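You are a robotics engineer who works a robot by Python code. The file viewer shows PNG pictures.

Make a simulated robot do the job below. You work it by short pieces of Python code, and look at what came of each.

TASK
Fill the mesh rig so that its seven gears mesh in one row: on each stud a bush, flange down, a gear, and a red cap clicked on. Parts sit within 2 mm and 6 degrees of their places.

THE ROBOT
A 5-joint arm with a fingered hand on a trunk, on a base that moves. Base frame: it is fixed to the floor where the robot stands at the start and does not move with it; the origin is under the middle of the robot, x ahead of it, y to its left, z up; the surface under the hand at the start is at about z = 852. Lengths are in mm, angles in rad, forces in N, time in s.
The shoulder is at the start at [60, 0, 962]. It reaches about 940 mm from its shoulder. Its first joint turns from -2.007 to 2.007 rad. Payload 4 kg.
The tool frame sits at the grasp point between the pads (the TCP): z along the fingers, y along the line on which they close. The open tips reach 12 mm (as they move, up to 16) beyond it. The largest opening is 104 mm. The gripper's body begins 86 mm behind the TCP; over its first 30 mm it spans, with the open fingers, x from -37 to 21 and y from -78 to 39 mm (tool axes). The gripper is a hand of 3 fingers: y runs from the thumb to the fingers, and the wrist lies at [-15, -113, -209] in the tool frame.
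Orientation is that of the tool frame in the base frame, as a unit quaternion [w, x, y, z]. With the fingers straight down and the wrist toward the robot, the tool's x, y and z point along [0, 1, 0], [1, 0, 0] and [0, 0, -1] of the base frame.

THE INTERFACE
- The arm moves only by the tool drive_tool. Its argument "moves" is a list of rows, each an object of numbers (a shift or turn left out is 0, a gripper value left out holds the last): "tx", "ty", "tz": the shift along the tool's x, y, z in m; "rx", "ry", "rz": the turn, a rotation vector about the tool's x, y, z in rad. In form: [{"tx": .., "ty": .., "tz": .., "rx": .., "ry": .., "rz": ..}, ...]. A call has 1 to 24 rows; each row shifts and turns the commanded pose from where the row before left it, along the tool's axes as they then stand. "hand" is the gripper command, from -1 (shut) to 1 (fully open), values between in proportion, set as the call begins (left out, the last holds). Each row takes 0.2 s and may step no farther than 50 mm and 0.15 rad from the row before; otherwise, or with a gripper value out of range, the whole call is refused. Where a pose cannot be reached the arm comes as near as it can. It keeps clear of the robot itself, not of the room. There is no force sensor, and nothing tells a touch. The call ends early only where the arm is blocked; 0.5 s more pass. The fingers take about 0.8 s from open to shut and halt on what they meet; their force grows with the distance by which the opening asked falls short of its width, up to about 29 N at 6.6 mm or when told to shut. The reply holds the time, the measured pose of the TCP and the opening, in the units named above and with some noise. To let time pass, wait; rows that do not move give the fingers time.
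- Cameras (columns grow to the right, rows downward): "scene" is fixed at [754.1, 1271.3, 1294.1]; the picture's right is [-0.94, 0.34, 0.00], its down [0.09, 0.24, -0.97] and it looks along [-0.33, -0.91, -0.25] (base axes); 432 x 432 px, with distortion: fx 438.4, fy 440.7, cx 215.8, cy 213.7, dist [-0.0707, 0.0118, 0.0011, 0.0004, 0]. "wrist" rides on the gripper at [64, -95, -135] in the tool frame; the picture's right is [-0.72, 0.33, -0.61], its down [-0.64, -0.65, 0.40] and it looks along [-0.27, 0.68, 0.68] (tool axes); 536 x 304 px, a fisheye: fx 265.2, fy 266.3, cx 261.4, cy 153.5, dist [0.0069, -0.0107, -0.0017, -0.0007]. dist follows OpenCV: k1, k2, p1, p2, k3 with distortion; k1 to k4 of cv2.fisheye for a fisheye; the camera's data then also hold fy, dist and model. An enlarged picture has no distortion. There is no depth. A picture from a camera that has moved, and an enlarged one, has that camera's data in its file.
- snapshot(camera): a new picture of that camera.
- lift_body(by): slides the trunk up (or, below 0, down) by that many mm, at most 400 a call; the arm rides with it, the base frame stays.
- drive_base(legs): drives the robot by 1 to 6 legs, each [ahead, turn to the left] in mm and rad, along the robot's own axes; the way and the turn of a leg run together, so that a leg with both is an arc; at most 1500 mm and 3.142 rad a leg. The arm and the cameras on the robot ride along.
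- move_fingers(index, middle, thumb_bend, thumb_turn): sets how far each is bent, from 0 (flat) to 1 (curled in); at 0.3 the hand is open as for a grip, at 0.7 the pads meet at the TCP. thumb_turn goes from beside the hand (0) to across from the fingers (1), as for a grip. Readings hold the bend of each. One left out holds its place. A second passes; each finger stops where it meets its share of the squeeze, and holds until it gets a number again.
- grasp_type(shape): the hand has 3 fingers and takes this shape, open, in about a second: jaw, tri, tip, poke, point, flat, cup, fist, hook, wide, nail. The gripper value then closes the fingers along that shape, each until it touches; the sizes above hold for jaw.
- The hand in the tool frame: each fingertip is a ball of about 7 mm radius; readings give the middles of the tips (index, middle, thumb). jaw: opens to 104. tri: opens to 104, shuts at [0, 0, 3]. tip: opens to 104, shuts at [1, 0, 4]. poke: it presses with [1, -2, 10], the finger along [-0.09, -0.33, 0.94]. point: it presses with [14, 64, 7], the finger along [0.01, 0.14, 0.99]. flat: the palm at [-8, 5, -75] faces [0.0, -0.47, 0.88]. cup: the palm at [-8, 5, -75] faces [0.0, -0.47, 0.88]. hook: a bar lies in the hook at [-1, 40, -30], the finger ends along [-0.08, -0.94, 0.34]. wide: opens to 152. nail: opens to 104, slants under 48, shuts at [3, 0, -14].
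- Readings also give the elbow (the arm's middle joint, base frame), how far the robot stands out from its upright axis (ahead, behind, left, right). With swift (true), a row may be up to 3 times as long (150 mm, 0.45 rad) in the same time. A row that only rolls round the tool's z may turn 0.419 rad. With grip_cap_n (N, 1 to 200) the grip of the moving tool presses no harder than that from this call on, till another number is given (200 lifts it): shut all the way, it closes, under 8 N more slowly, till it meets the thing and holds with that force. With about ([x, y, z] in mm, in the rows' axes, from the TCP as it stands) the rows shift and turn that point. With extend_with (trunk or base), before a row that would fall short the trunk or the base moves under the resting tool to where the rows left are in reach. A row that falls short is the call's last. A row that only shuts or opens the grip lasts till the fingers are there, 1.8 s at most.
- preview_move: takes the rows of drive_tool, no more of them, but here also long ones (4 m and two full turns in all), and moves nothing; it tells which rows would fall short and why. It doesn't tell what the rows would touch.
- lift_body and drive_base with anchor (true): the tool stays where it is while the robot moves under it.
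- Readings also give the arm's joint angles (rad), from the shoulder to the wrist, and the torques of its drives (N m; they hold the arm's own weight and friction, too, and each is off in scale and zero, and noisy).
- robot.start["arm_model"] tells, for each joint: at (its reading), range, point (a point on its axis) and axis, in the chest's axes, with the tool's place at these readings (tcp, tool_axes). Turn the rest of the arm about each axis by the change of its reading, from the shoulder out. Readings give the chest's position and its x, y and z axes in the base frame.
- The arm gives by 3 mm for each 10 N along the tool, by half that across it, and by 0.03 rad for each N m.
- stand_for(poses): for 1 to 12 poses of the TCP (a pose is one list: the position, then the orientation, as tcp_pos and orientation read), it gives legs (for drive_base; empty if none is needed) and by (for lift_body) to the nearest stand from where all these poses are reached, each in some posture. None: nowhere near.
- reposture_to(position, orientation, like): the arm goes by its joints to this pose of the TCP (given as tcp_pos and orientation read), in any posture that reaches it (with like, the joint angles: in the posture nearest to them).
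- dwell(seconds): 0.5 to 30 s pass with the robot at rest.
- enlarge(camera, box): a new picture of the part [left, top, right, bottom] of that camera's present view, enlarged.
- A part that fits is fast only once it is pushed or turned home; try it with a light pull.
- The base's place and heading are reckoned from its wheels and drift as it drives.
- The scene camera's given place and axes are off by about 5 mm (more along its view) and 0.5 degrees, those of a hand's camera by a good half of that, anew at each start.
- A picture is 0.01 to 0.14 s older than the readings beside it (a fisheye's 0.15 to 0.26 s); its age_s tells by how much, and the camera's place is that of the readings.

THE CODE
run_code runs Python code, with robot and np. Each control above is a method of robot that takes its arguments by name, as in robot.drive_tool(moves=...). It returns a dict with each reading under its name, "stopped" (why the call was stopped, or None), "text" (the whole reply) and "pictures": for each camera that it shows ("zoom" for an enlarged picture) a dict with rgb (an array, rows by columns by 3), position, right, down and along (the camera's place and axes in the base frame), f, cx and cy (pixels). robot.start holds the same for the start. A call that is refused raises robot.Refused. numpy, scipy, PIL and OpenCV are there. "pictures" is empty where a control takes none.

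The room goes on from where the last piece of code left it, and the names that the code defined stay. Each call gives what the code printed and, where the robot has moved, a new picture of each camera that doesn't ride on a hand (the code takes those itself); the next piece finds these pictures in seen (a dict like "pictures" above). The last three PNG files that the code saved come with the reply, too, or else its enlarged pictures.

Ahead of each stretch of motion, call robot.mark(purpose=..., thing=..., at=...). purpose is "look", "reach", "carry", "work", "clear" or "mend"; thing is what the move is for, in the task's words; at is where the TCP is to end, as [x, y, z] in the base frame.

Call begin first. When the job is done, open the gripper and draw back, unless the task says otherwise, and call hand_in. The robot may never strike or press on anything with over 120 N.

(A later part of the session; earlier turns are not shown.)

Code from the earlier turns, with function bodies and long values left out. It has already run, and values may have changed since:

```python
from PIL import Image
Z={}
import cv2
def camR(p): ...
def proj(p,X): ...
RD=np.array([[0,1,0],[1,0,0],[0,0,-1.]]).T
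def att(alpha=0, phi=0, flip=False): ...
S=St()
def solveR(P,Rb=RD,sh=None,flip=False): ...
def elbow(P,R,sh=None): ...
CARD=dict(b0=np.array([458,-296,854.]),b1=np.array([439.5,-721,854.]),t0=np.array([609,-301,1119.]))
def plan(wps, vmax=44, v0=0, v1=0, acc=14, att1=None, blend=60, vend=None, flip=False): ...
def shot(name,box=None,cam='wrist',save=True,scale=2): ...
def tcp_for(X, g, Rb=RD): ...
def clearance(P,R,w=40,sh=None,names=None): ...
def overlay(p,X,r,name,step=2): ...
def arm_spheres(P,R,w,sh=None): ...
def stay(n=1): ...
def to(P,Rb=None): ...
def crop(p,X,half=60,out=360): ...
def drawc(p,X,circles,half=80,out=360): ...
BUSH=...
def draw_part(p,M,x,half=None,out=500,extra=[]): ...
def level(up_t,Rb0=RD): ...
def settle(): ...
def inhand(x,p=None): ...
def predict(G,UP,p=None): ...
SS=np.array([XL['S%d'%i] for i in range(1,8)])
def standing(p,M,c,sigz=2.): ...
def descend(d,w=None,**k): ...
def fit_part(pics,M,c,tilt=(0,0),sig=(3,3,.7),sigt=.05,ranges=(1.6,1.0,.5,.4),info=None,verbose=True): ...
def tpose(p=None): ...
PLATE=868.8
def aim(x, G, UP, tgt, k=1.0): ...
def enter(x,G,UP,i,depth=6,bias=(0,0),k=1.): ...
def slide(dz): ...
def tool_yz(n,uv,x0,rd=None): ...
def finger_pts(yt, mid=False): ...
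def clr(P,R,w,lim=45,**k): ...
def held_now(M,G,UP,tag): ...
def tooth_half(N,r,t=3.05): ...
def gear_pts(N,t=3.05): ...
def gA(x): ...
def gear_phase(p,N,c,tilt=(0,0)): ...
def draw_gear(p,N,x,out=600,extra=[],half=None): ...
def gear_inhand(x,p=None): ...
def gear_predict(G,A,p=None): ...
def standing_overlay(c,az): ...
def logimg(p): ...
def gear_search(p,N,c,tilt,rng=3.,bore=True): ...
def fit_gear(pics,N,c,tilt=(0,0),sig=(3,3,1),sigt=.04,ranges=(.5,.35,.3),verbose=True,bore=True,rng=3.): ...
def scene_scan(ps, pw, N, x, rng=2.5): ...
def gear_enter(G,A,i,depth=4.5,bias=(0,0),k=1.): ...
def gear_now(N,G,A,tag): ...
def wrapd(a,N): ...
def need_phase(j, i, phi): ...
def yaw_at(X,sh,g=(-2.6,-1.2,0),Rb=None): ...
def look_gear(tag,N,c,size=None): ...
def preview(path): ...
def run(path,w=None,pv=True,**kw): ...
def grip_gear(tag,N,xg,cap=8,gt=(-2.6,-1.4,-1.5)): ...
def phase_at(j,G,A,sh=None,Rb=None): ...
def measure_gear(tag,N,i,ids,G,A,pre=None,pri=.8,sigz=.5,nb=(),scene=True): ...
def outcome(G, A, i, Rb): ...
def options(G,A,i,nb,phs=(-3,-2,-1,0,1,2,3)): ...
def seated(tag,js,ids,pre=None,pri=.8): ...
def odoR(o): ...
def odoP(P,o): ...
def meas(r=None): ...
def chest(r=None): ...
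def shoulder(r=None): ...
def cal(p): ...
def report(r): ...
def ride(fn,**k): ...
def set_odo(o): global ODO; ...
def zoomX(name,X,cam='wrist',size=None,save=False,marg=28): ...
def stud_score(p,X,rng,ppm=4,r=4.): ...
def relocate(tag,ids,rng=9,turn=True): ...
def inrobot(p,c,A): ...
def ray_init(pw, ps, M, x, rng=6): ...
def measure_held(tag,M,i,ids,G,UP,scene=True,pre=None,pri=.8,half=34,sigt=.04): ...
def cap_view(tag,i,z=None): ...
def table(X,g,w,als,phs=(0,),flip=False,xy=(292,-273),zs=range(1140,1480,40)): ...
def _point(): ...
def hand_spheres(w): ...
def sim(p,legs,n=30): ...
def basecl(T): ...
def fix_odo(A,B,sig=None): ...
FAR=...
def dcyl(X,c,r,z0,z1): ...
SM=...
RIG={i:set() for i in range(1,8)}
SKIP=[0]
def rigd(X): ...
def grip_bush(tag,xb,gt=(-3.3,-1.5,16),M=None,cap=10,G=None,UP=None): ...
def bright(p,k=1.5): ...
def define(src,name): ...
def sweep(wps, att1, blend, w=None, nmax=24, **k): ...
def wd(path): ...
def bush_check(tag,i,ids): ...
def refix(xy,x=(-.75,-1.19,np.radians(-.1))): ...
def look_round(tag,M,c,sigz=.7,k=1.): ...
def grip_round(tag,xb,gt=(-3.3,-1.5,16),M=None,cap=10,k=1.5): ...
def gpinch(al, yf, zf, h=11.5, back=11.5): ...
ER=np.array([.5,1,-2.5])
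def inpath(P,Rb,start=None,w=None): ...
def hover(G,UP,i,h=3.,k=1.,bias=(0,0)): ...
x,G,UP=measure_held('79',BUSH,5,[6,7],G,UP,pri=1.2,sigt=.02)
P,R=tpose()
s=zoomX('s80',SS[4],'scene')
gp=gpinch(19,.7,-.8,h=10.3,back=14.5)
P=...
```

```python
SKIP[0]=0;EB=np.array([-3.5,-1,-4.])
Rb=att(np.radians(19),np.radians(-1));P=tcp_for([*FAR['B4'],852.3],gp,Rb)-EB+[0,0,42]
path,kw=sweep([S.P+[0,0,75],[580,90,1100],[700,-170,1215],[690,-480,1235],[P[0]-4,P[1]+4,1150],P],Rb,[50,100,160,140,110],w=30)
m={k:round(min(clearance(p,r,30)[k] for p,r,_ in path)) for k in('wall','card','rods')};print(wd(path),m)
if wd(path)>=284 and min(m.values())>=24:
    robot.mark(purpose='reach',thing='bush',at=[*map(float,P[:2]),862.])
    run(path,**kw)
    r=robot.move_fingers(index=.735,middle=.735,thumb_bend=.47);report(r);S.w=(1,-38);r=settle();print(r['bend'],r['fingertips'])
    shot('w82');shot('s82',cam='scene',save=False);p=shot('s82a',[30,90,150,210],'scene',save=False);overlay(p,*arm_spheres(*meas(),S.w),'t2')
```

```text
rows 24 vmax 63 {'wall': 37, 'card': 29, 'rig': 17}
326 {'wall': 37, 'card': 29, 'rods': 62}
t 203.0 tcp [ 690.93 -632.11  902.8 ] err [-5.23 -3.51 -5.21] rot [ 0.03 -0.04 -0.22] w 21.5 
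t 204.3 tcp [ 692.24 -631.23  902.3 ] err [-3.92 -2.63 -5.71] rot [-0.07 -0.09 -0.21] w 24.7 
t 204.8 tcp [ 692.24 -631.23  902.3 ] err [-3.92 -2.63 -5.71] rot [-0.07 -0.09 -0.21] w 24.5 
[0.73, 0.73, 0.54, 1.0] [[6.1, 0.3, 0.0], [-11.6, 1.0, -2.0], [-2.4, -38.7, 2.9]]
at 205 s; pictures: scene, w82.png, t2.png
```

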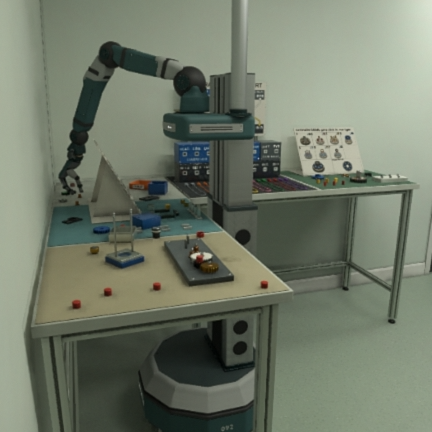

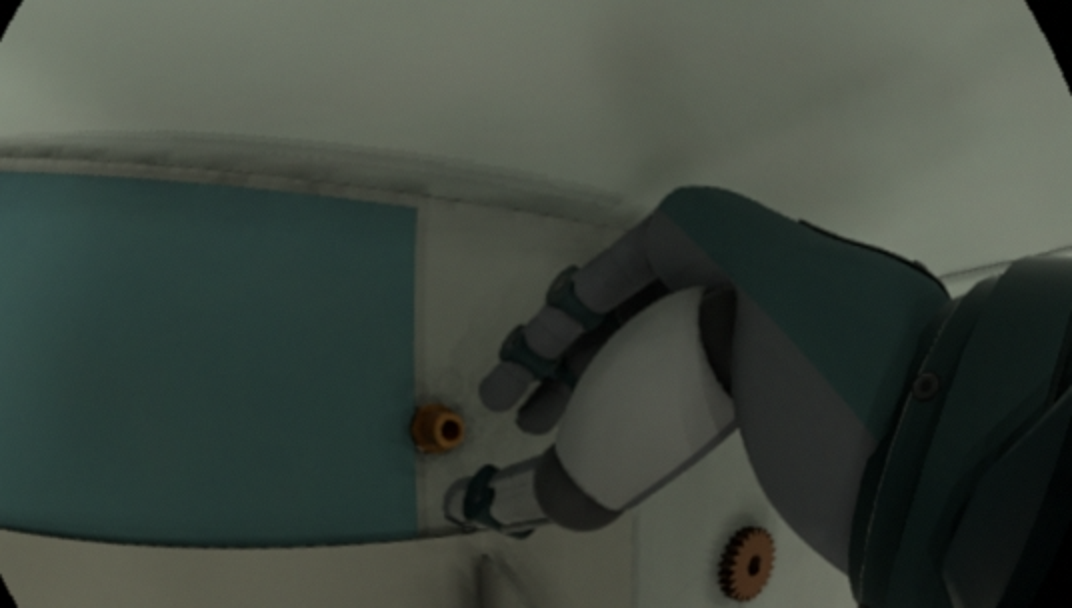

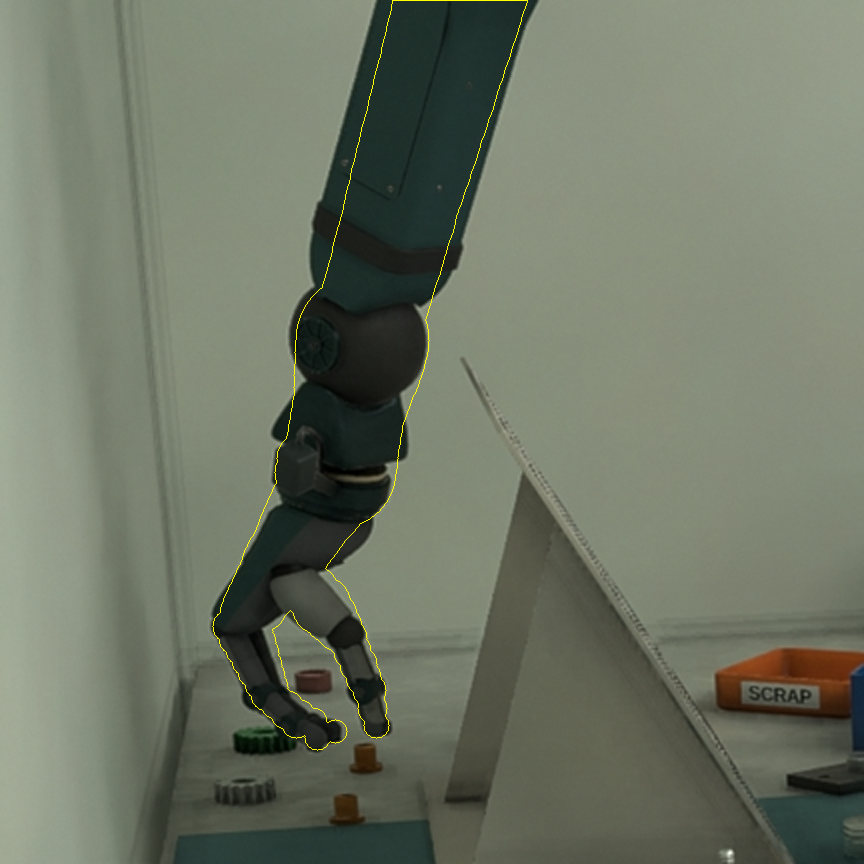

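```python
define('''def arm_spheres(P,R,w,sh=None):
    s=hand_spheres(w);X=np.array(P)+s[:,:3]@R.T;r=s[:,3]
    W,E=elbow(P,R,sh)
    if E is None: return None,None
    s0=shoulder()[0] if sh is None else sh
    e=(W-E)/L2;h=np.r_[(W-s0)[:2],0];h/=np.linalg.norm(h);n=np.cross(np.cross(h,[0,0,1.]),e);n*=np.sign(n@np.array([0,0,1.])*(e@h)+1e-9)
    J=E+e*117+n*25;u=(J-W)/np.linalg.norm(J-W)
    f=np.array(chain([(W,31),(W+u*28,32),(W+u*58,41.5),(J,42),(E,45),(s0,52)]));k=np.array(P)+R@[-15,-84,-170.]
    return np.vstack([X,f[:,:3],k]),np.r_[r,f[:,3],38]
''','arm_spheres')
p=Z['s82a'];overlay(p,*arm_spheres(*meas(),S.w),'t2');im=np.array(Image.open('t2.png'));q=cal(p)
t0=CARD['t0'];t1=t0+CARD['b1']-CARD['b0']
for y in(-724,-650,-600,-550,-500,-301):
    X=t0+(t1-t0)*(y-t0[1])/(t1[1]-t0[1]);u,v=proj(q,X)[0]*2+.5;cv2.circle(im,(int(u),int(v)),2,(255,0,0),-1);cv2.putText(im,str(y),(int(u)+6,int(v)),0,.4,(255,0,0),1)
Image.fromarray(im).save('t2.png')
xb=look_round('82',BUSH,[*FAR['B4'],852.3],sigz=1.,k=1.6)
print(elbow(*meas()))
for al,ph in((19,-1),(21,-1),(21,-2),(22,-2)):
    Rb=att(np.radians(al),np.radians(ph));P=tcp_for(xb[:3],gpinch(al,.7,-.8,10.3,14.5),Rb);print(al,ph,P,clr(P,solveR(P,Rb),(1,-38),lim=60))
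```

```text
fit [ 681.39 -625.    852.09] tilt [0.02 0.06] n [171, 42] sd [0.04 0.14 0.4  0.11 0.11] cam [-0.  0.  0.] cost 14.5
rel [ 0.14  1.66 52.56]
(array([ 654.56, -614.6 , 1137.23]), array([ 523.87, -494.27, 1446.39]))
19 -1 [ 694.09 -630.94  861.8 ] {'wall': 39, 'card': 14, 'cardleg': 43, 'small': 21}
21 -1 [ 694.12 -630.83  861.83] {'wall': 37, 'card': 18, 'cardleg': 43, 'small': 20}
21 -2 [ 694.58 -629.83  861.77] {'wall': 35, 'card': 20, 'cardleg': 42, 'small': 22}
22 -2 [ 694.61 -629.7   861.78] {'wall': 34, 'card': 23, 'cardleg': 42, 'small': 22}
at 205 s; pictures: t2.png, t.png
```

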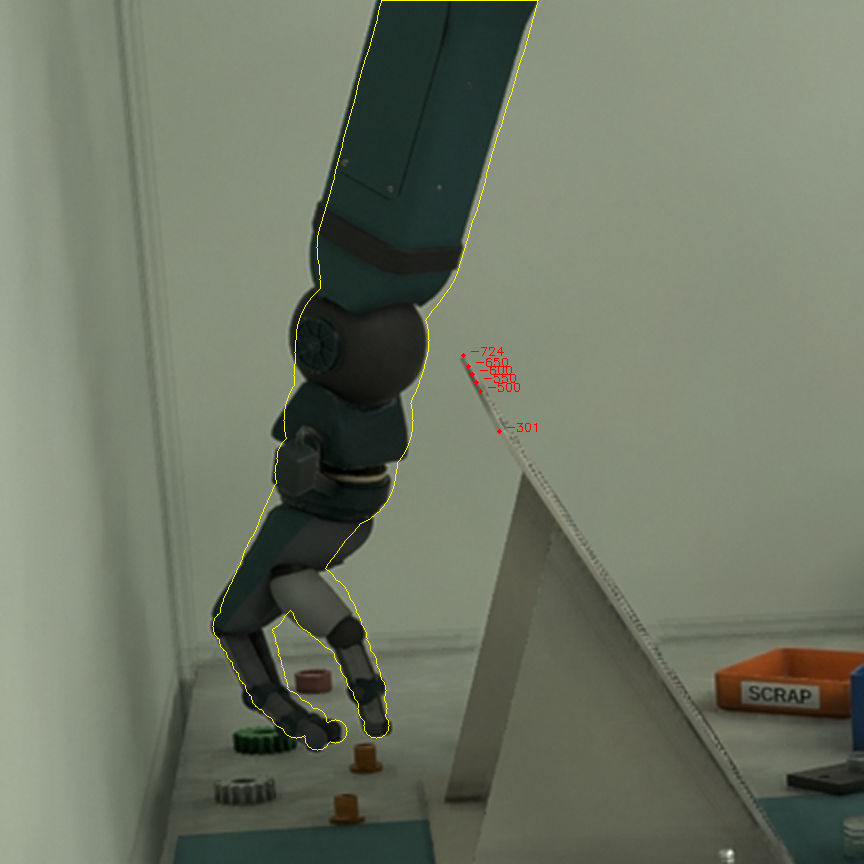

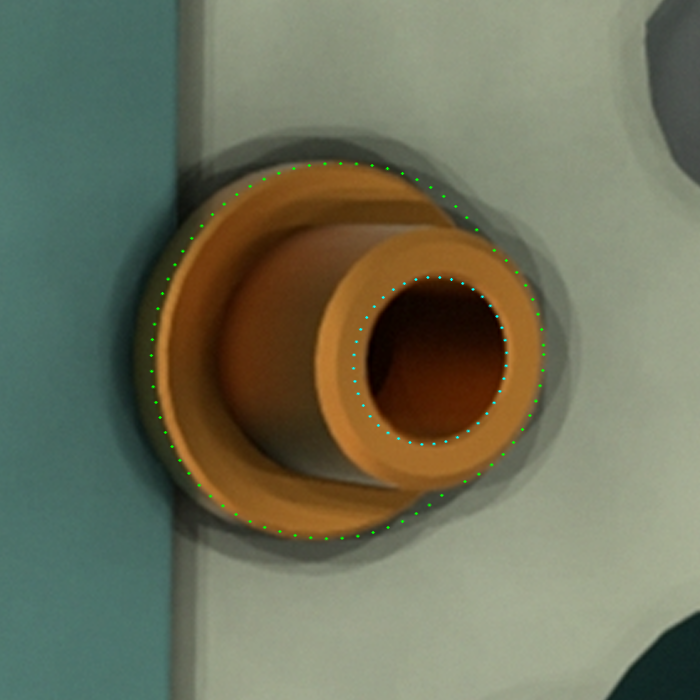

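```python
p=bright(Z['w82b'],1.6);ps=bright(zoomX('s82b',xb[:3]+[0,0,8],'scene'),1.5)
M2=dict(BUSH);M2['thr']=35
xb=fit_part([p,ps],M2,xb[:3]+[0,.5,.5],(.06,0),sig=(3,3,1),sigt=.08,ranges=(2,1.2,.8,.5,.4));print(inhand(xb))
Image.fromarray(np.hstack([draw_part(q,M2,xb,out=700) for q in(p,ps)])).save('t.png')
```

```text
fit [ 681.24 -625.25  850.89] tilt [1.25 0.51] n [176, 52, 8] sd [0.05 0.08 0.23 0.38 0.26] cam [0. 0. 0.] cost 18.6
(array([-0.13,  2.08, 53.68]), array([-0.03, -0.3 , -0.95]))
at 205 s; pictures: t.png
```

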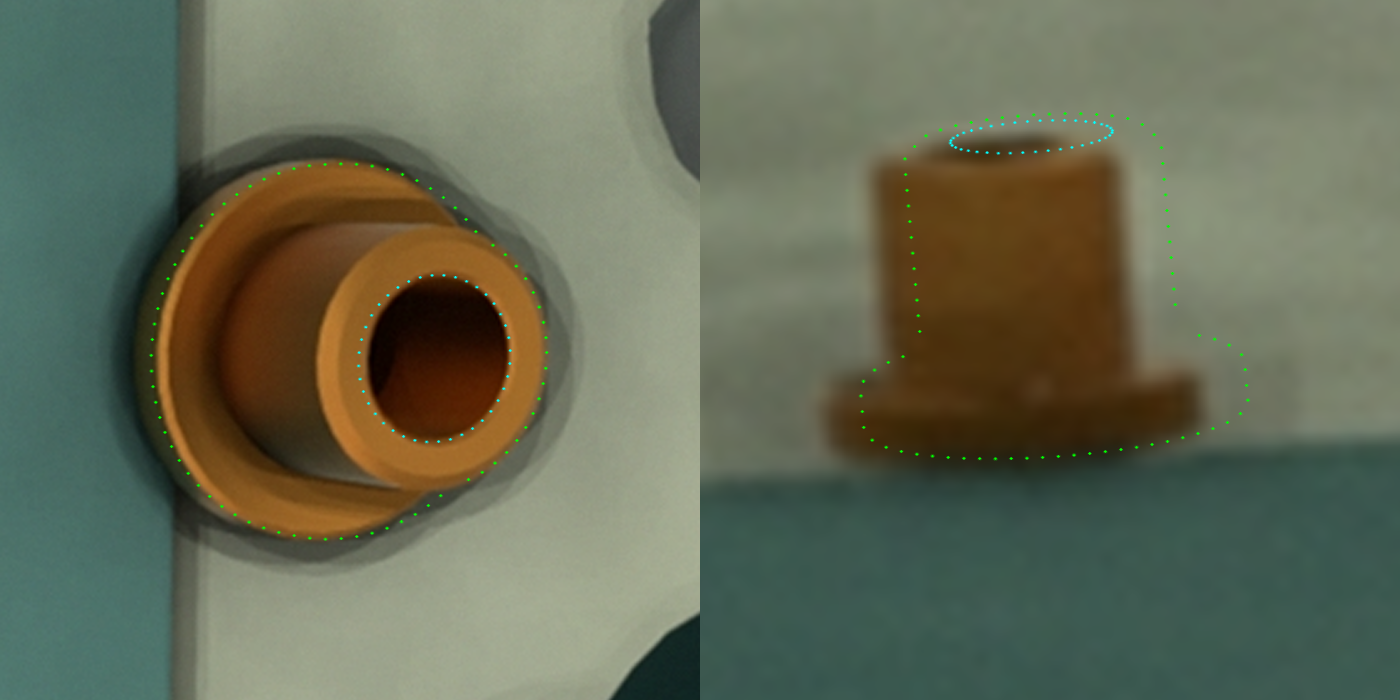

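```python
xb=np.r_[681.3,-624.9,851.2,.04,0]
gp=gpinch(19,.65,-1,10.6,13.6);P,R=tpose();d=xb[:3]+[0,-.4,0]-(P+R@gp);print(d,gp);descend(d);r=settle()
def pinch_view(tag,xb,r):
    shot('w'+tag,save=False);p=bright(zoomX('w'+tag+'b',xb[:3]+[0,0,7],size=84),1.7);x=fit_part([p],M2,xb[:3],xb[3:5],sig=(2,2,.8),sigt=.02,ranges=(2.5,1.5,.8,.5,.4));P,R=tpose(p)
    f=R[:,1]*[1,1,0];f/=np.linalg.norm(f);l=np.cross(f,[0,0,-1.])
    for n,t in zip(('index','middle','thumb'),r['fingertips']): v=P+R@t-x[:3];print(n,'ahead %.1f side %.1f up %.1f'%(v@f,v@l,v[2]))
    s=bright(shot('s'+tag,[45,130,117,202],'scene',save=False),1.3);print('rel',inhand(x,p))
    Image.fromarray(np.hstack([draw_part(p,M2,x,half=40,out=700),cv2.resize(s['rgb'],(700,700),interpolation=cv2.INTER_CUBIC)])).save('t.png');return x
xb=pinch_view('83',xb,r)
```

```text
[ -0.54   3.52 -41.33] [-3.3  -8.76 13.45]
t 206.2 tcp [ 692.5  -626.33  861.9 ] err [-3.1  -1.25 -4.79] rot [ 0.07 -0.13 -0.6 ] w 24.5 
t 206.8 tcp [ 692.4  -626.23  862.  ] err [-3.2  -1.15 -4.69] rot [ 0.07 -0.13 -0.6 ] w 24.5 
fit [ 679.75 -624.37  849.17] tilt [1.68 0.31] n [191, 58] sd [0.07 0.17 0.43 0.44 0.27] cam [ 0. -0.  0.] cost 31.2
index ahead 11.3 side 12.3 up 11.9
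middle ahead 12.7 side -5.4 up 13.9
thumb ahead -26.5 side 3.7 up 21.9
rel (array([-5.92, -6.56, 15.13]), array([-0.03, -0.3 , -0.95]))
at 207 s; pictures: scene, t.png
```

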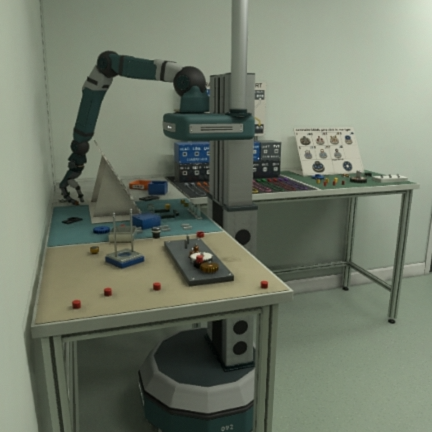

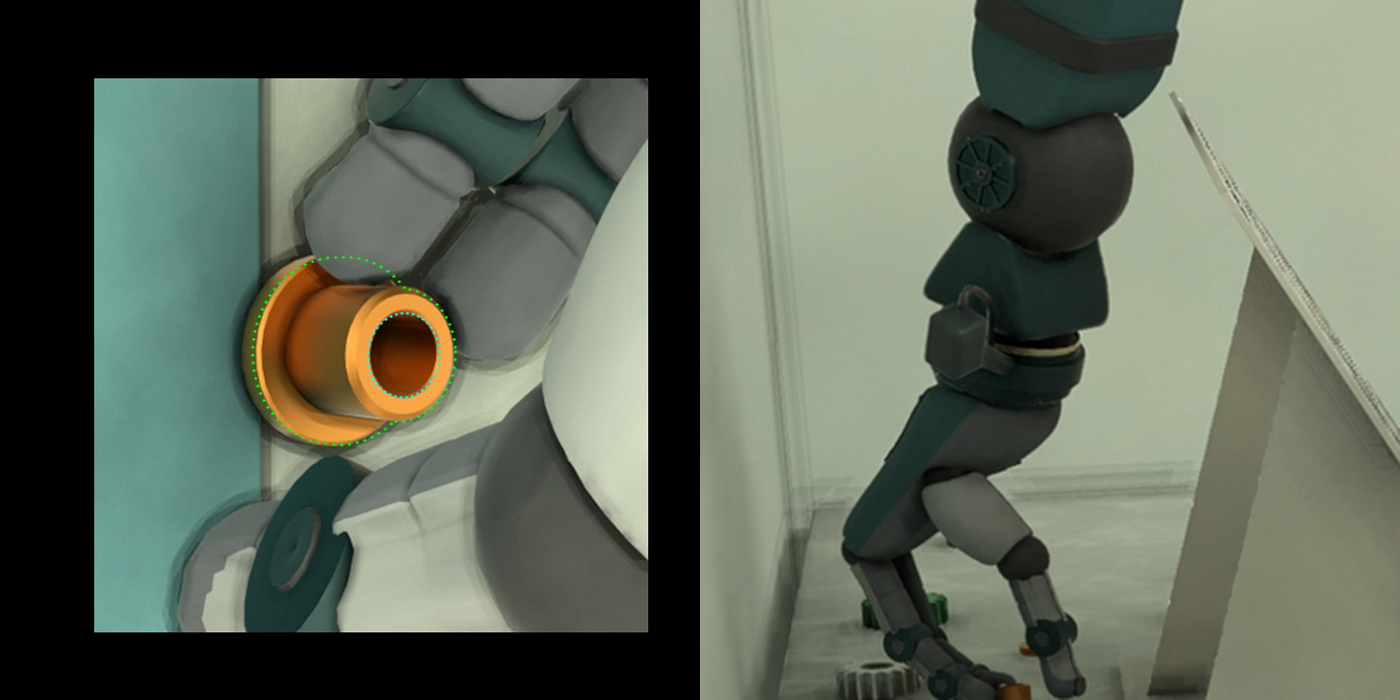

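```python
s=bright(zoomX('s83b',xb[:3]+[0,0,8],'scene'),1.5);q=cal(s);k=q['f']/((xb[:3]-q['position'])@camR(q))[2];print('px per mm',k)
xs=fit_part([s],M2,np.r_[683.4,-624.9,850.3],(.05,0),sig=(3,.1,3),sigt=.002,ranges=(2.5,1.5,.8,.5));P,R=tpose()
u,v=proj(q,xs[:3]+[0,0,10])[0];sc=7;im=cv2.warpAffine(s['rgb'],np.array([[sc,0,500-u*sc],[0,sc,350-v*sc]],float),(1000,700),flags=cv2.INTER_CUBIC)
def dot(X,r=1,c=(255,255,0)):
    a,b=proj(q,X)[0];cv2.circle(im,(int(500+(a-u)*sc),int(350+(b-v)*sc)),int(r),c,1)
for t in r['fingertips']: dot(P+R@t,7*k*sc,(0,255,255))
for z in range(0,17,2): dot(xs[:3]+[0,0,z],2)
Image.fromarray(im).save('t.png');print(P,meas()[0])
p=Z['w83b'];Image.fromarray(cv2.resize(bright(p,2.)['rgb'],None,fx=2,fy=2,interpolation=cv2.INTER_CUBIC)).save('t2.png')
```

```text
px per mm 1.3899038126243723
fit [ 684.14 -624.9   850.51] tilt [ 2.87 -0.  ] n [23] sd [0.17 0.1  0.17 0.11 0.11] cam [0. 0. 0.] cost 0.7
[ 692.21 -626.67  861.28] [ 692.4  -626.23  862.  ]
at 207 s; pictures: t.png, t2.png
```

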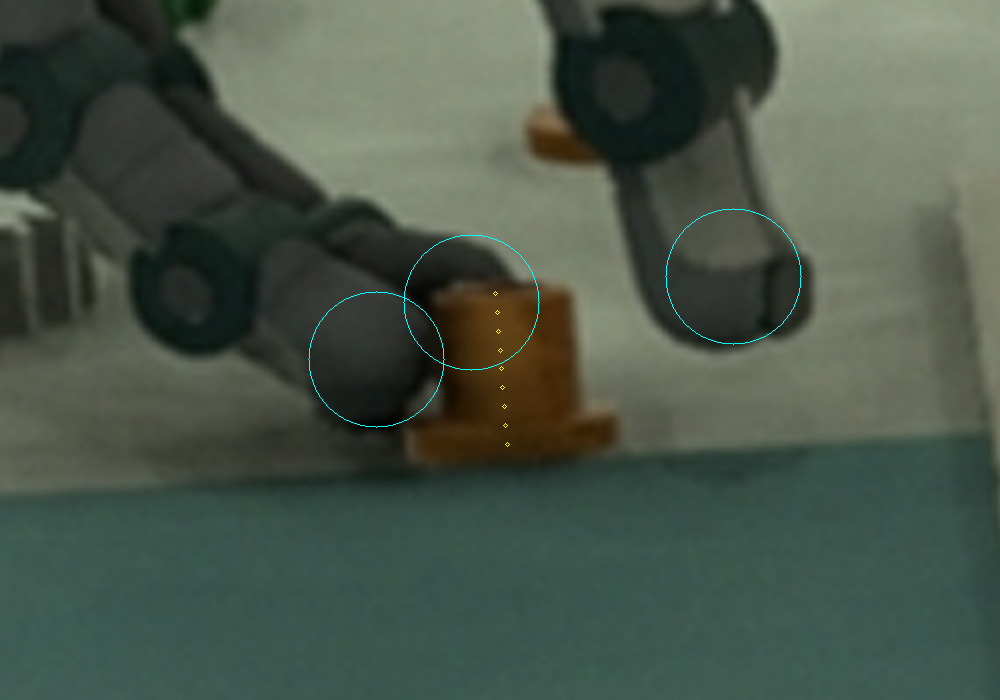

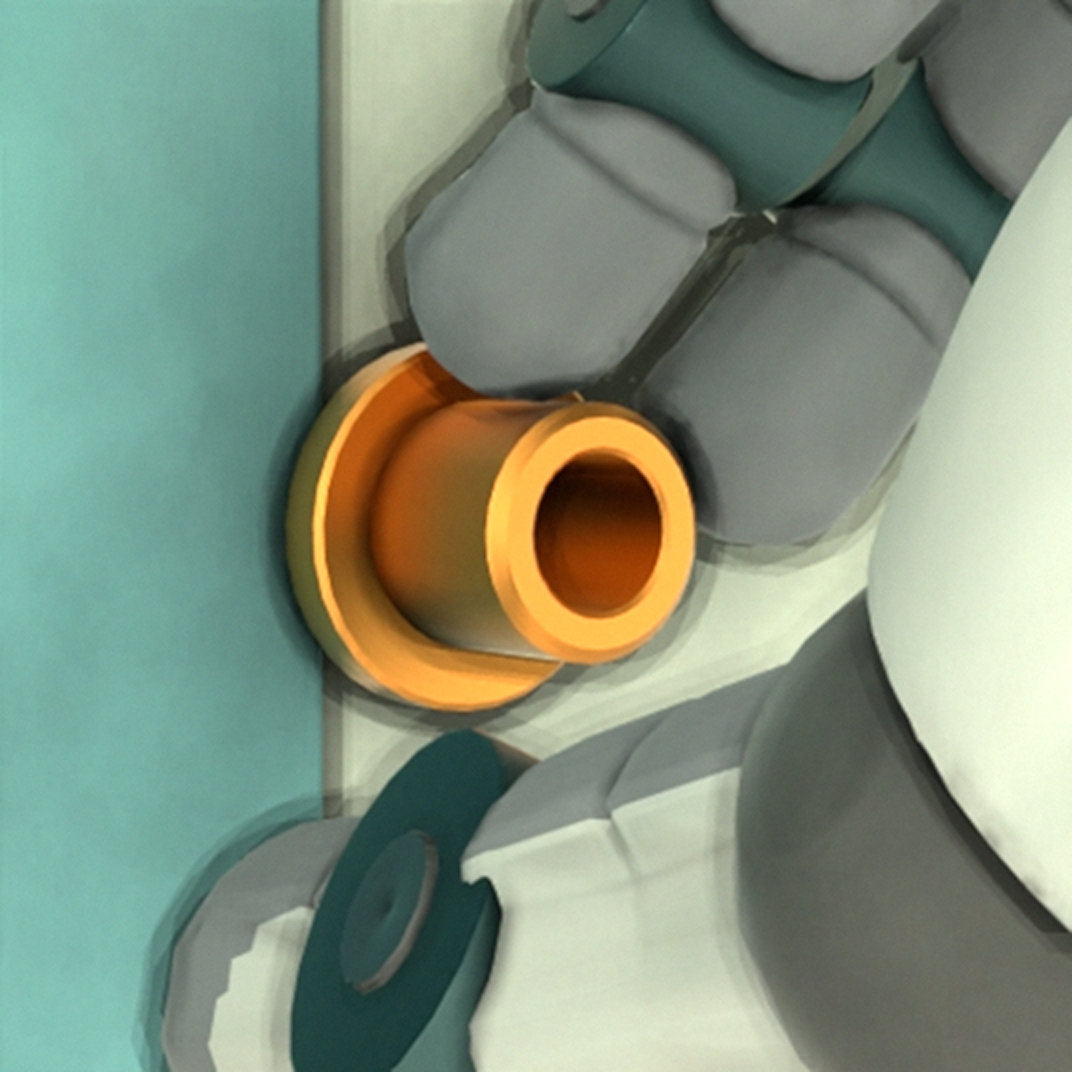

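```python
r=robot.move_fingers(thumb_bend=.7);report(r);r=settle();S.w=(.7,-22);print(r['bend'],r['fingertips'])
shot('w84',save=False);p=bright(shot('w84b',[196,166,286,256],save=False),1.8);P,R=tpose(p)
x=fit_part([p],M2,xb[:3]*[1,1,0]+[1,0,851],(.08,.05),sig=(3,3,1),sigt=.1,ranges=(3,2,1.2,.8,.5,.4));print(inhand(x,p))
s=bright(zoomX('s84b',xb[:3]+[0,0,8],'scene'),1.5)
Image.fromarray(np.hstack([draw_part(p,M2,x,half=30,out=700),crop(s,x[:3]+[0,0,10],45,700)])).save('t.png')
```

```text
t 208.1 tcp [ 692.3  -626.23  862.3 ] err [-3.3  -1.15 -4.39] rot [ 0.07 -0.13 -0.6 ] w 7.9 
t 208.6 tcp [ 692.49 -627.03  863.3 ] err [-3.11 -1.95 -3.39] rot [ 0.07 -0.13 -0.6 ] w 6.8 
[0.73, 0.72, 0.7, 1.0] [[5.1, 0.7, -0.7], [-10.2, 2.5, -0.5], [-1.2, -18.7, 5.1]]
fit [ 682.53 -627.04  850.69] tilt [-5.68  1.46] n [61, 11] sd [0.11 0.37 0.87 0.94 0.61] cam [-0.  0.  0.] cost 5.9
(array([-5.91, -4.33, 12.75]), array([ 0.08, -0.36, -0.93]))
at 209 s; pictures: scene, t.png
```

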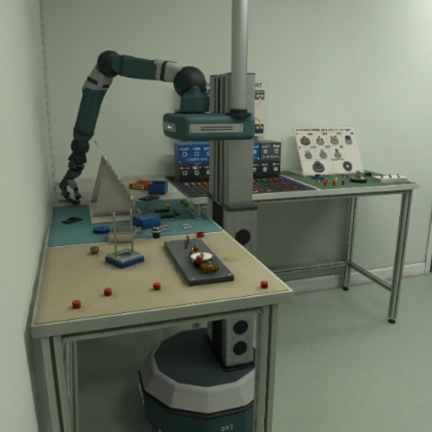

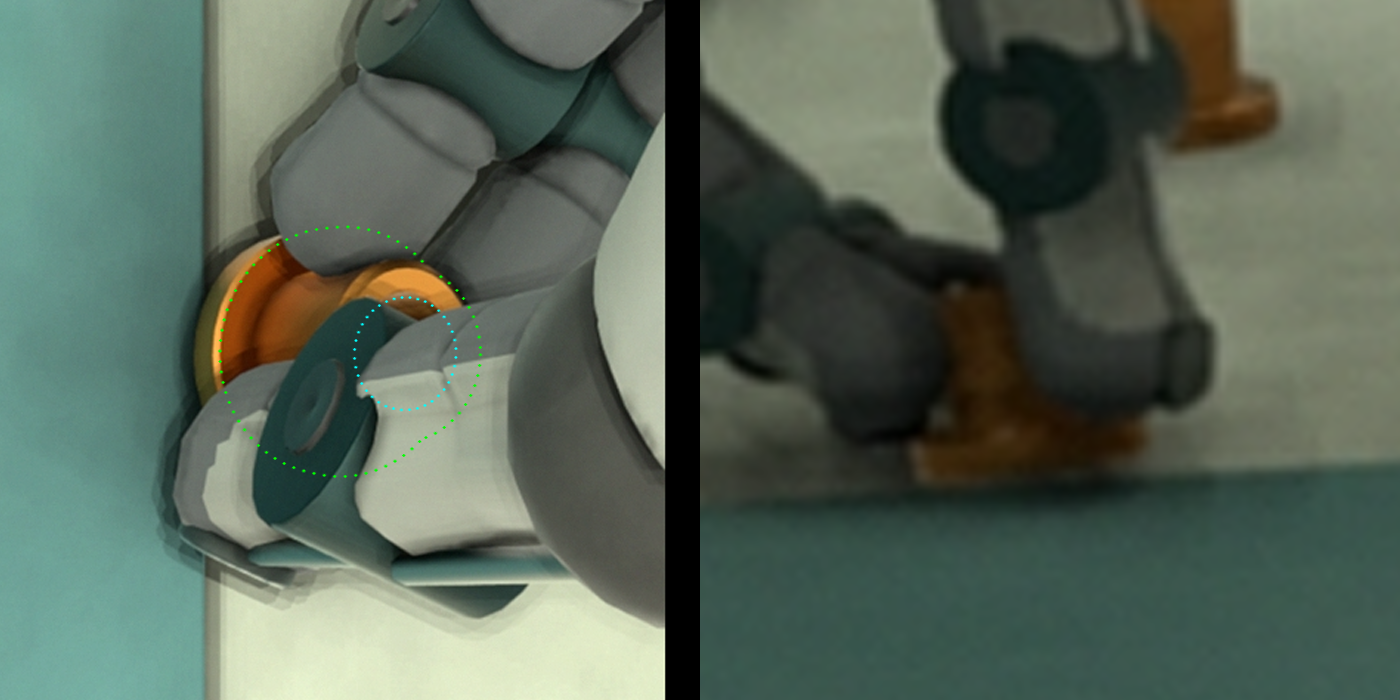

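```python
robot.mark(purpose='carry',thing='bush',at=[398.,72.,900.])
run(plan([S.P+[0,0,40]],acc=9));r=settle();print(r['fingertips'])
def refit_held(tag,G,UP,M=None,k=1.7,tries=((0,0,0),(1.5,0,0),(0,-1.5,0),(0,1.5,0)),sigt=.08,scene=True):
    M=M2 if M is None else M
    shot('w'+tag,save=False);p=bright(shot('w'+tag+'b',[196,166,286,256],save=False),k);ims=[];out=[]
    for t in tries:
        c,tl=predict(G+t,UP,p);x=fit_part([p],M,c,tl,sig=(3,3,.7),sigt=sigt,ranges=(2.5,1.5,.8,.5,.4));out.append(inhand(x,p));print(out[-1]);ims.append(draw_part(p,M,x,out=400))
    s=bright(zoomX('s'+tag,x[:3]+[0,0,8],'scene'),1.5);Image.fromarray(np.hstack(ims)).save('t.png');Image.fromarray(crop(s,x[:3]+[0,0,10],45,700)).save('t2.png');return out
UP=np.array([-.03,-.22,-.975]);o=refit_held('85',np.array([-3.5,-7.,13]),UP)
```

```text
t 209.8 tcp [ 692.31 -625.63  903.  ] err [-3.3  -0.55 -3.69] rot [-0.07 -0.09 -0.47] w 6.5 
t 210.3 tcp [ 692.31 -625.73  903.1 ] err [-3.3  -0.65 -3.59] rot [-0.07 -0.09 -0.47] w 6.5 
[[5.1, 0.7, -0.7], [-9.4, 3.3, 0.8], [-1.2, -18.7, 5.1]]
fit [ 683.15 -621.85  891.87] tilt [9.58 1.76] n [76, 11] sd [0.13 0.27 0.66 1.84 0.55] cam [-0. -0. -0.] cost 4.9
(array([-2.94, -6.82, 12.74]), array([-0.12, -0.2 , -0.97]))
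fit [ 683.14 -621.82  891.88] tilt [9.82 1.84] n [76, 11] sd [0.13 0.27 0.66 1.88 0.55] cam [ 0.  0. -0.] cost 4.9
(array([-2.92, -6.85, 12.74]), array([-0.13, -0.19, -0.97]))
fit [ 683.2  -621.77  892.3 ] tilt [8.67 1.54] n [75, 11] sd [0.12 0.26 0.67 1.64 0.55] cam [-0.  0. -0.] cost 4.6
(array([-2.85, -6.97, 12.34]), array([-0.11, -0.21, -0.97]))
fit [ 683.2  -626.1   891.03] tilt [-6.22  0.63] n [54, 8] sd [0.12 0.29 0.66 1.11 0.77] cam [0. 0. 0.] cost 6.3
(array([-6.18, -3.94, 12.7 ]), array([ 0.08, -0.38, -0.92]))
at 210 s; pictures: scene, t.png, t2.png
```

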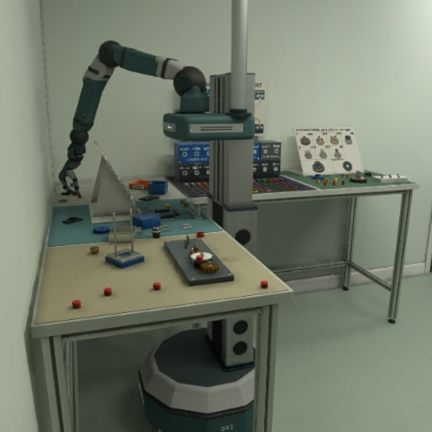

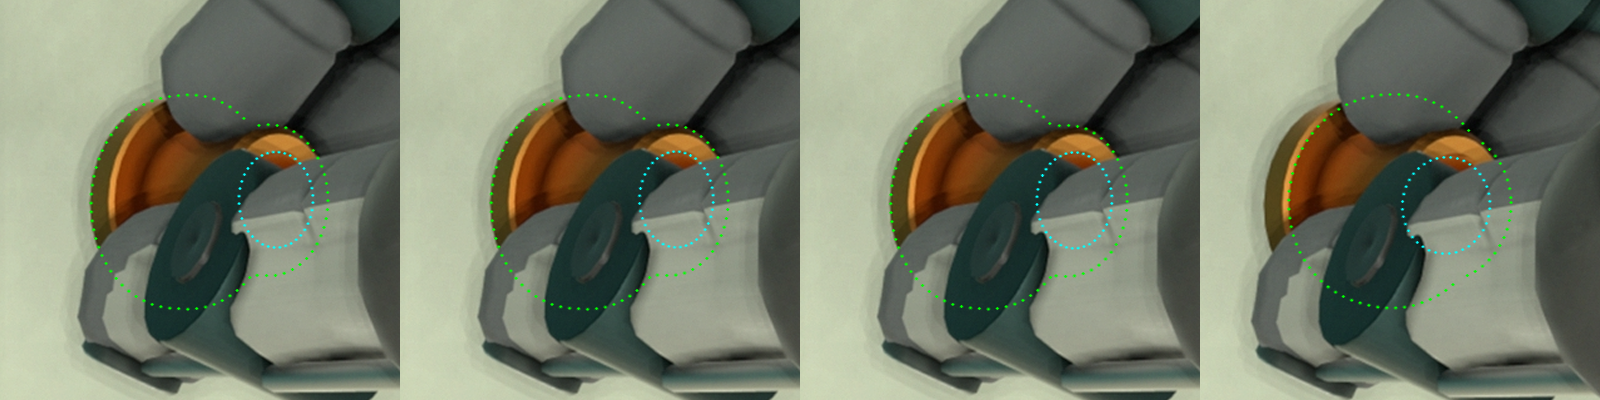

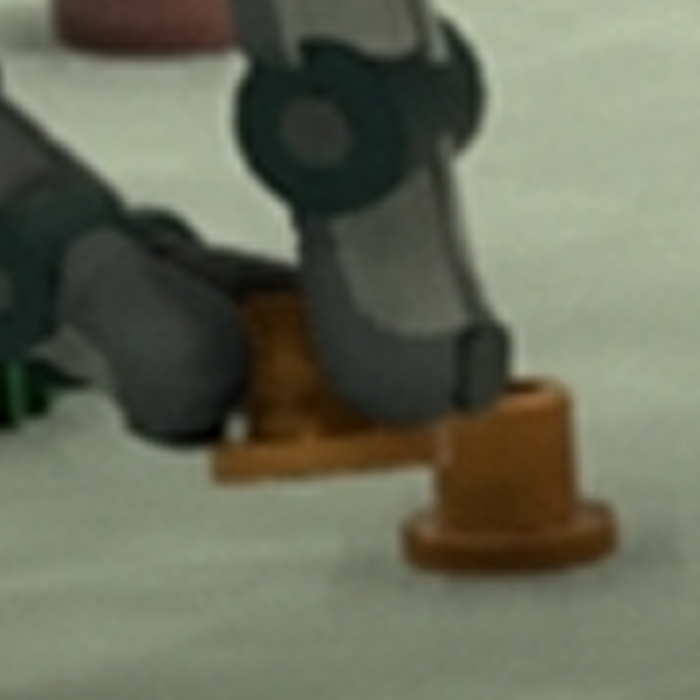

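```python
G,UP=o[0];Rb=level(UP,RD)
for i in(7,6):
    SKIP[0]=i;s=''
    for z in(890,887,884,880):
        Q=tcp_for([*SS[i-1,:2],z],G,Rb);R=solveR(Q,Rb);s+=f' {z}: {clearance(Q,R,(1.5,-20))["rig"]:.1f}/{clearance(Q,R,(5,-28))["rig"]:.1f}'
    print(i,s,np.degrees(np.arctan2(R[1,1],R[0,1])).round())
SKIP[0]=7;P=tcp_for([*SS[6,:2],905],G,Rb)-ER
path,kw=sweep([[S.P[0],S.P[1]+4,1160],[690,-470,1235],[705,-160,1210],[590,45,1095],[P[0]+8,P[1]+8,P[2]+50],P],Rb,[110,140,160,100,32])
m={k:round(min(clearance(p,r,S.w)[k] for p,r,_ in path)) for k in('wall','card','rods')};print(wd(path),m,preview(path[:-3]+[path[-1]]+to(P-[0,0,22],Rb)))
```

```text
7  890: 8.9/6.5 887: 6.6/4.1 884: 4.5/2.0 880: 1.9/-0.0 85.0
6  890: 11.5/9.3 887: 9.4/7.2 884: 7.5/5.4 880: 5.2/3.6 84.0
rows 24 vmax 60 {'wall': 38, 'card': 33, 'rig': 26}
331 {'wall': 38, 'card': 33, 'rods': 66} True
at 210 s; pictures: scene
```

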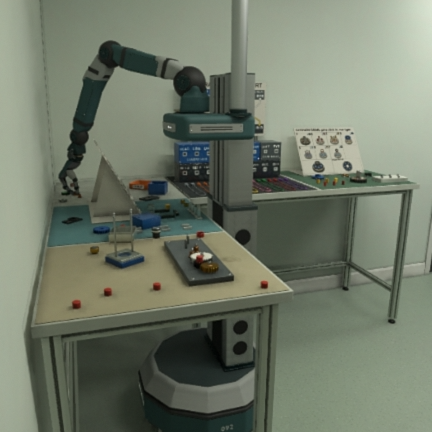

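```python
run(path,**kw);settle();settle();shot('w86')
x,G1,UP1=measure_held('86m',BUSH,7,[4,5,6],G,UP,pri=1.2)
```

```text
t 215.4 tcp [396.87  69.48 914.8 ] err [ 3.59 -1.66 -3.38] rot [-0.03 -0.02 -0.69] w 5.8 
t 215.9 tcp [396.68  69.78 914.7 ] err [ 3.39 -1.36 -3.48] rot [-0.03 -0.02 -0.69] w 5.8 
t 216.4 tcp [396.68  69.68 914.7 ] err [ 3.39 -1.46 -3.48] rot [-0.03 -0.02 -0.69] w 5.8 
 stud 4 [0.75 1.49 0.  ] 4.13 0.14 False
 stud 5 [0.64 1.33 0.  ] 4.04 0.04 True
 stud 6 [ 0.17 -0.43  0.  ] 3.64 0.22 False
 camera shift [-0.24 -0.72 -0.72]
ray shift (np.float64(30.688998425424252), np.float64(0.0))
fit [398.77  61.91 901.69] tilt [0.36 2.18] n [65, 12, 16] sd [0.23 0.45 0.16 1.1  1.09] cam [-0.03 -0.03  0.04] cost 2.5
in hand [-2.67 -5.98 12.47] [-0.16 -0.2  -0.97] offset [ 1.26 -0.76  8.42]
at 216 s; pictures: scene, w86.png, t.png
```

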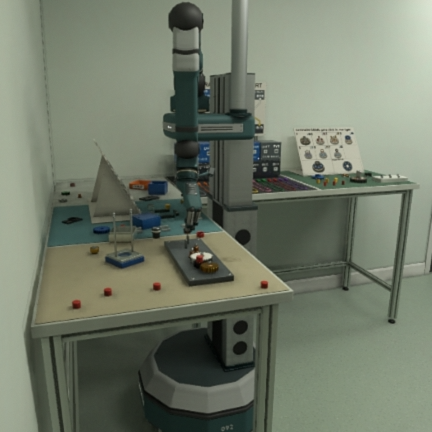

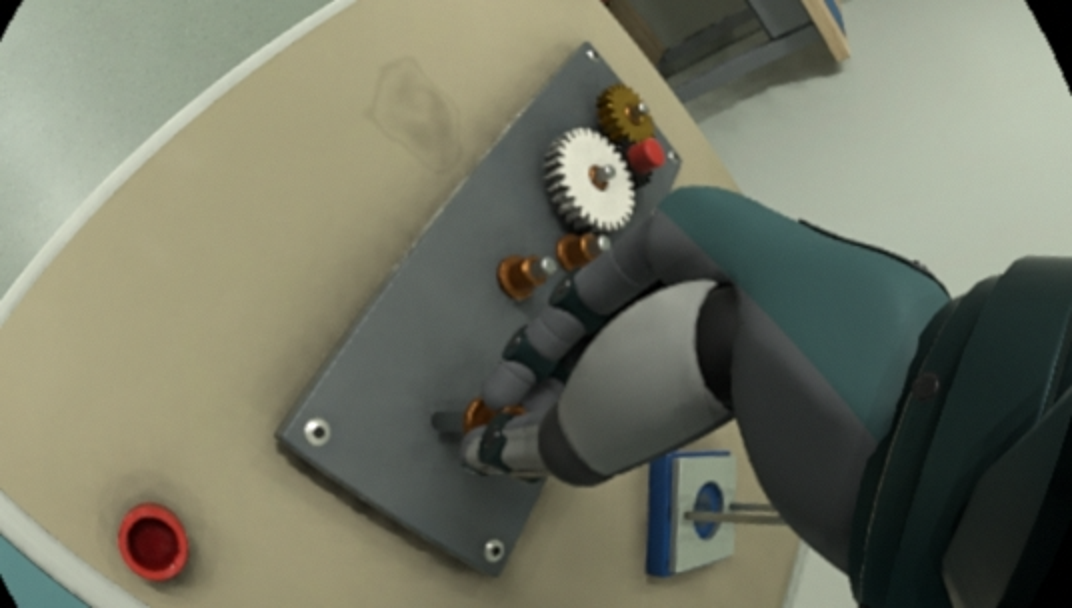

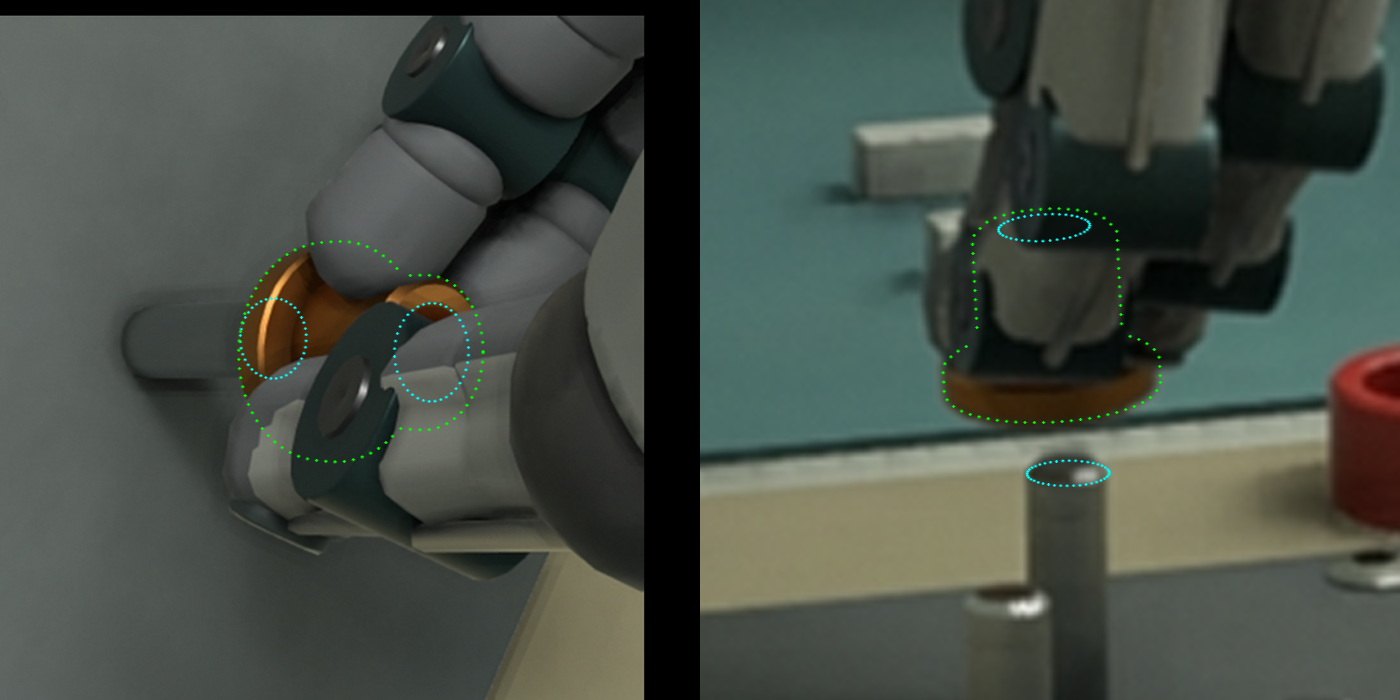

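```python
G,UP=G1,UP1
def foot(tag,i):
    p=Z['w'+tag+'b'];c=np.r_[SS[i-1,:2],PLATE];im=drawc(bright(p,1.6),c+[0,0,8],[(c,4),(c+[0,0,8],4)],90,700);return im
Image.fromarray(foot('86m',7)).save('t.png')
```

```text
at 216 s; pictures: t.png
```

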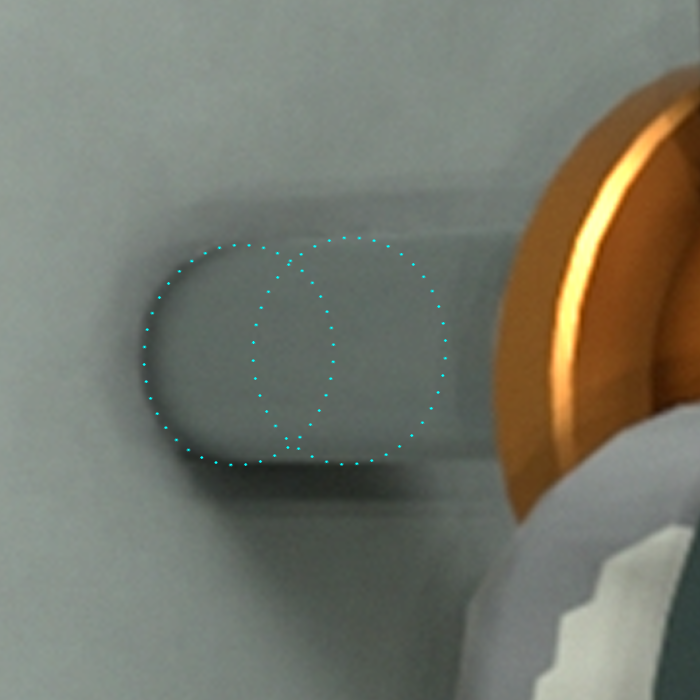

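```python
enter(x,G,UP,7,depth=5.5,k=.5,bias=(-.2,0));e=held_now(BUSH,G,UP,'87')
P,R=tpose();print(P+R@G,clr(P,R,(1.5,-20)))
s=zoomX('s87',SS[6],'scene');Image.fromarray(np.hstack([cv2.resize(Z['w87b']['rgb'],(700,700)),crop(s,SS[6],60,700)])).save('t.png')
```

```text
t 217.9 tcp [392.09  70.94 902.2 ] err [ 0.88 -0.81 -3.16] rot [ 0.24  0.01 -0.33] w 5.9 
slip [-1.15 -0.62  0.07] 1.3 up [-0.09 -0.16 -0.98]
[394.68  63.12 889.54] {'rig': 10}
at 218 s; pictures: scene, t.png
```

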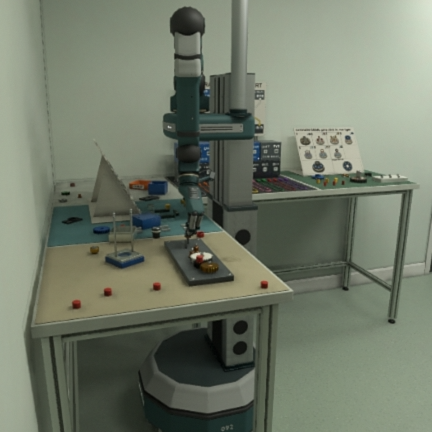

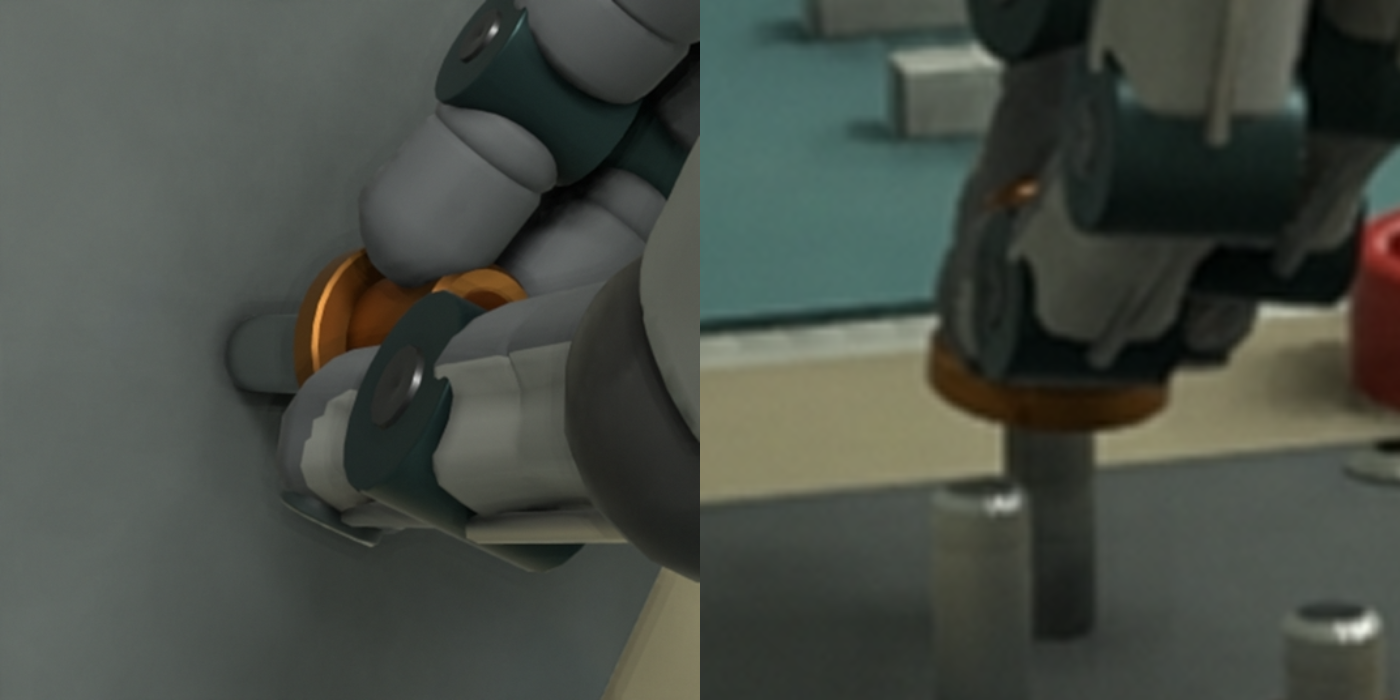

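```python
P0=S.P.copy();run(to(P0+[1.2,0,-1])+to(P0+[1.6,-.2,-3])+to(P0+[1.6,-.3,-4.2]));e=held_now(BUSH,G,UP,'88')
P,R=tpose();print(P+R@G,clr(P,R,(1.5,-20)),clr(P,R,(5,-28)))
s=zoomX('s88',SS[6],'scene');Image.fromarray(np.hstack([cv2.resize(Z['w88b']['rgb'],(700,700)),crop(s,SS[6],60,700)])).save('t.png')
```

```text
t 218.7 tcp [392.19  70.94 897.4 ] err [-0.62 -0.51 -3.76] rot [ 0.12 -0.11 -0.11] w 5.8 
slip [-0.89 -0.63  0.12] 1.09 up [-0.11 -0.17 -0.98]
[396.99  63.38 886.54] {'rig': 7} {'rig': 5}
at 219 s; pictures: scene, t.png
```

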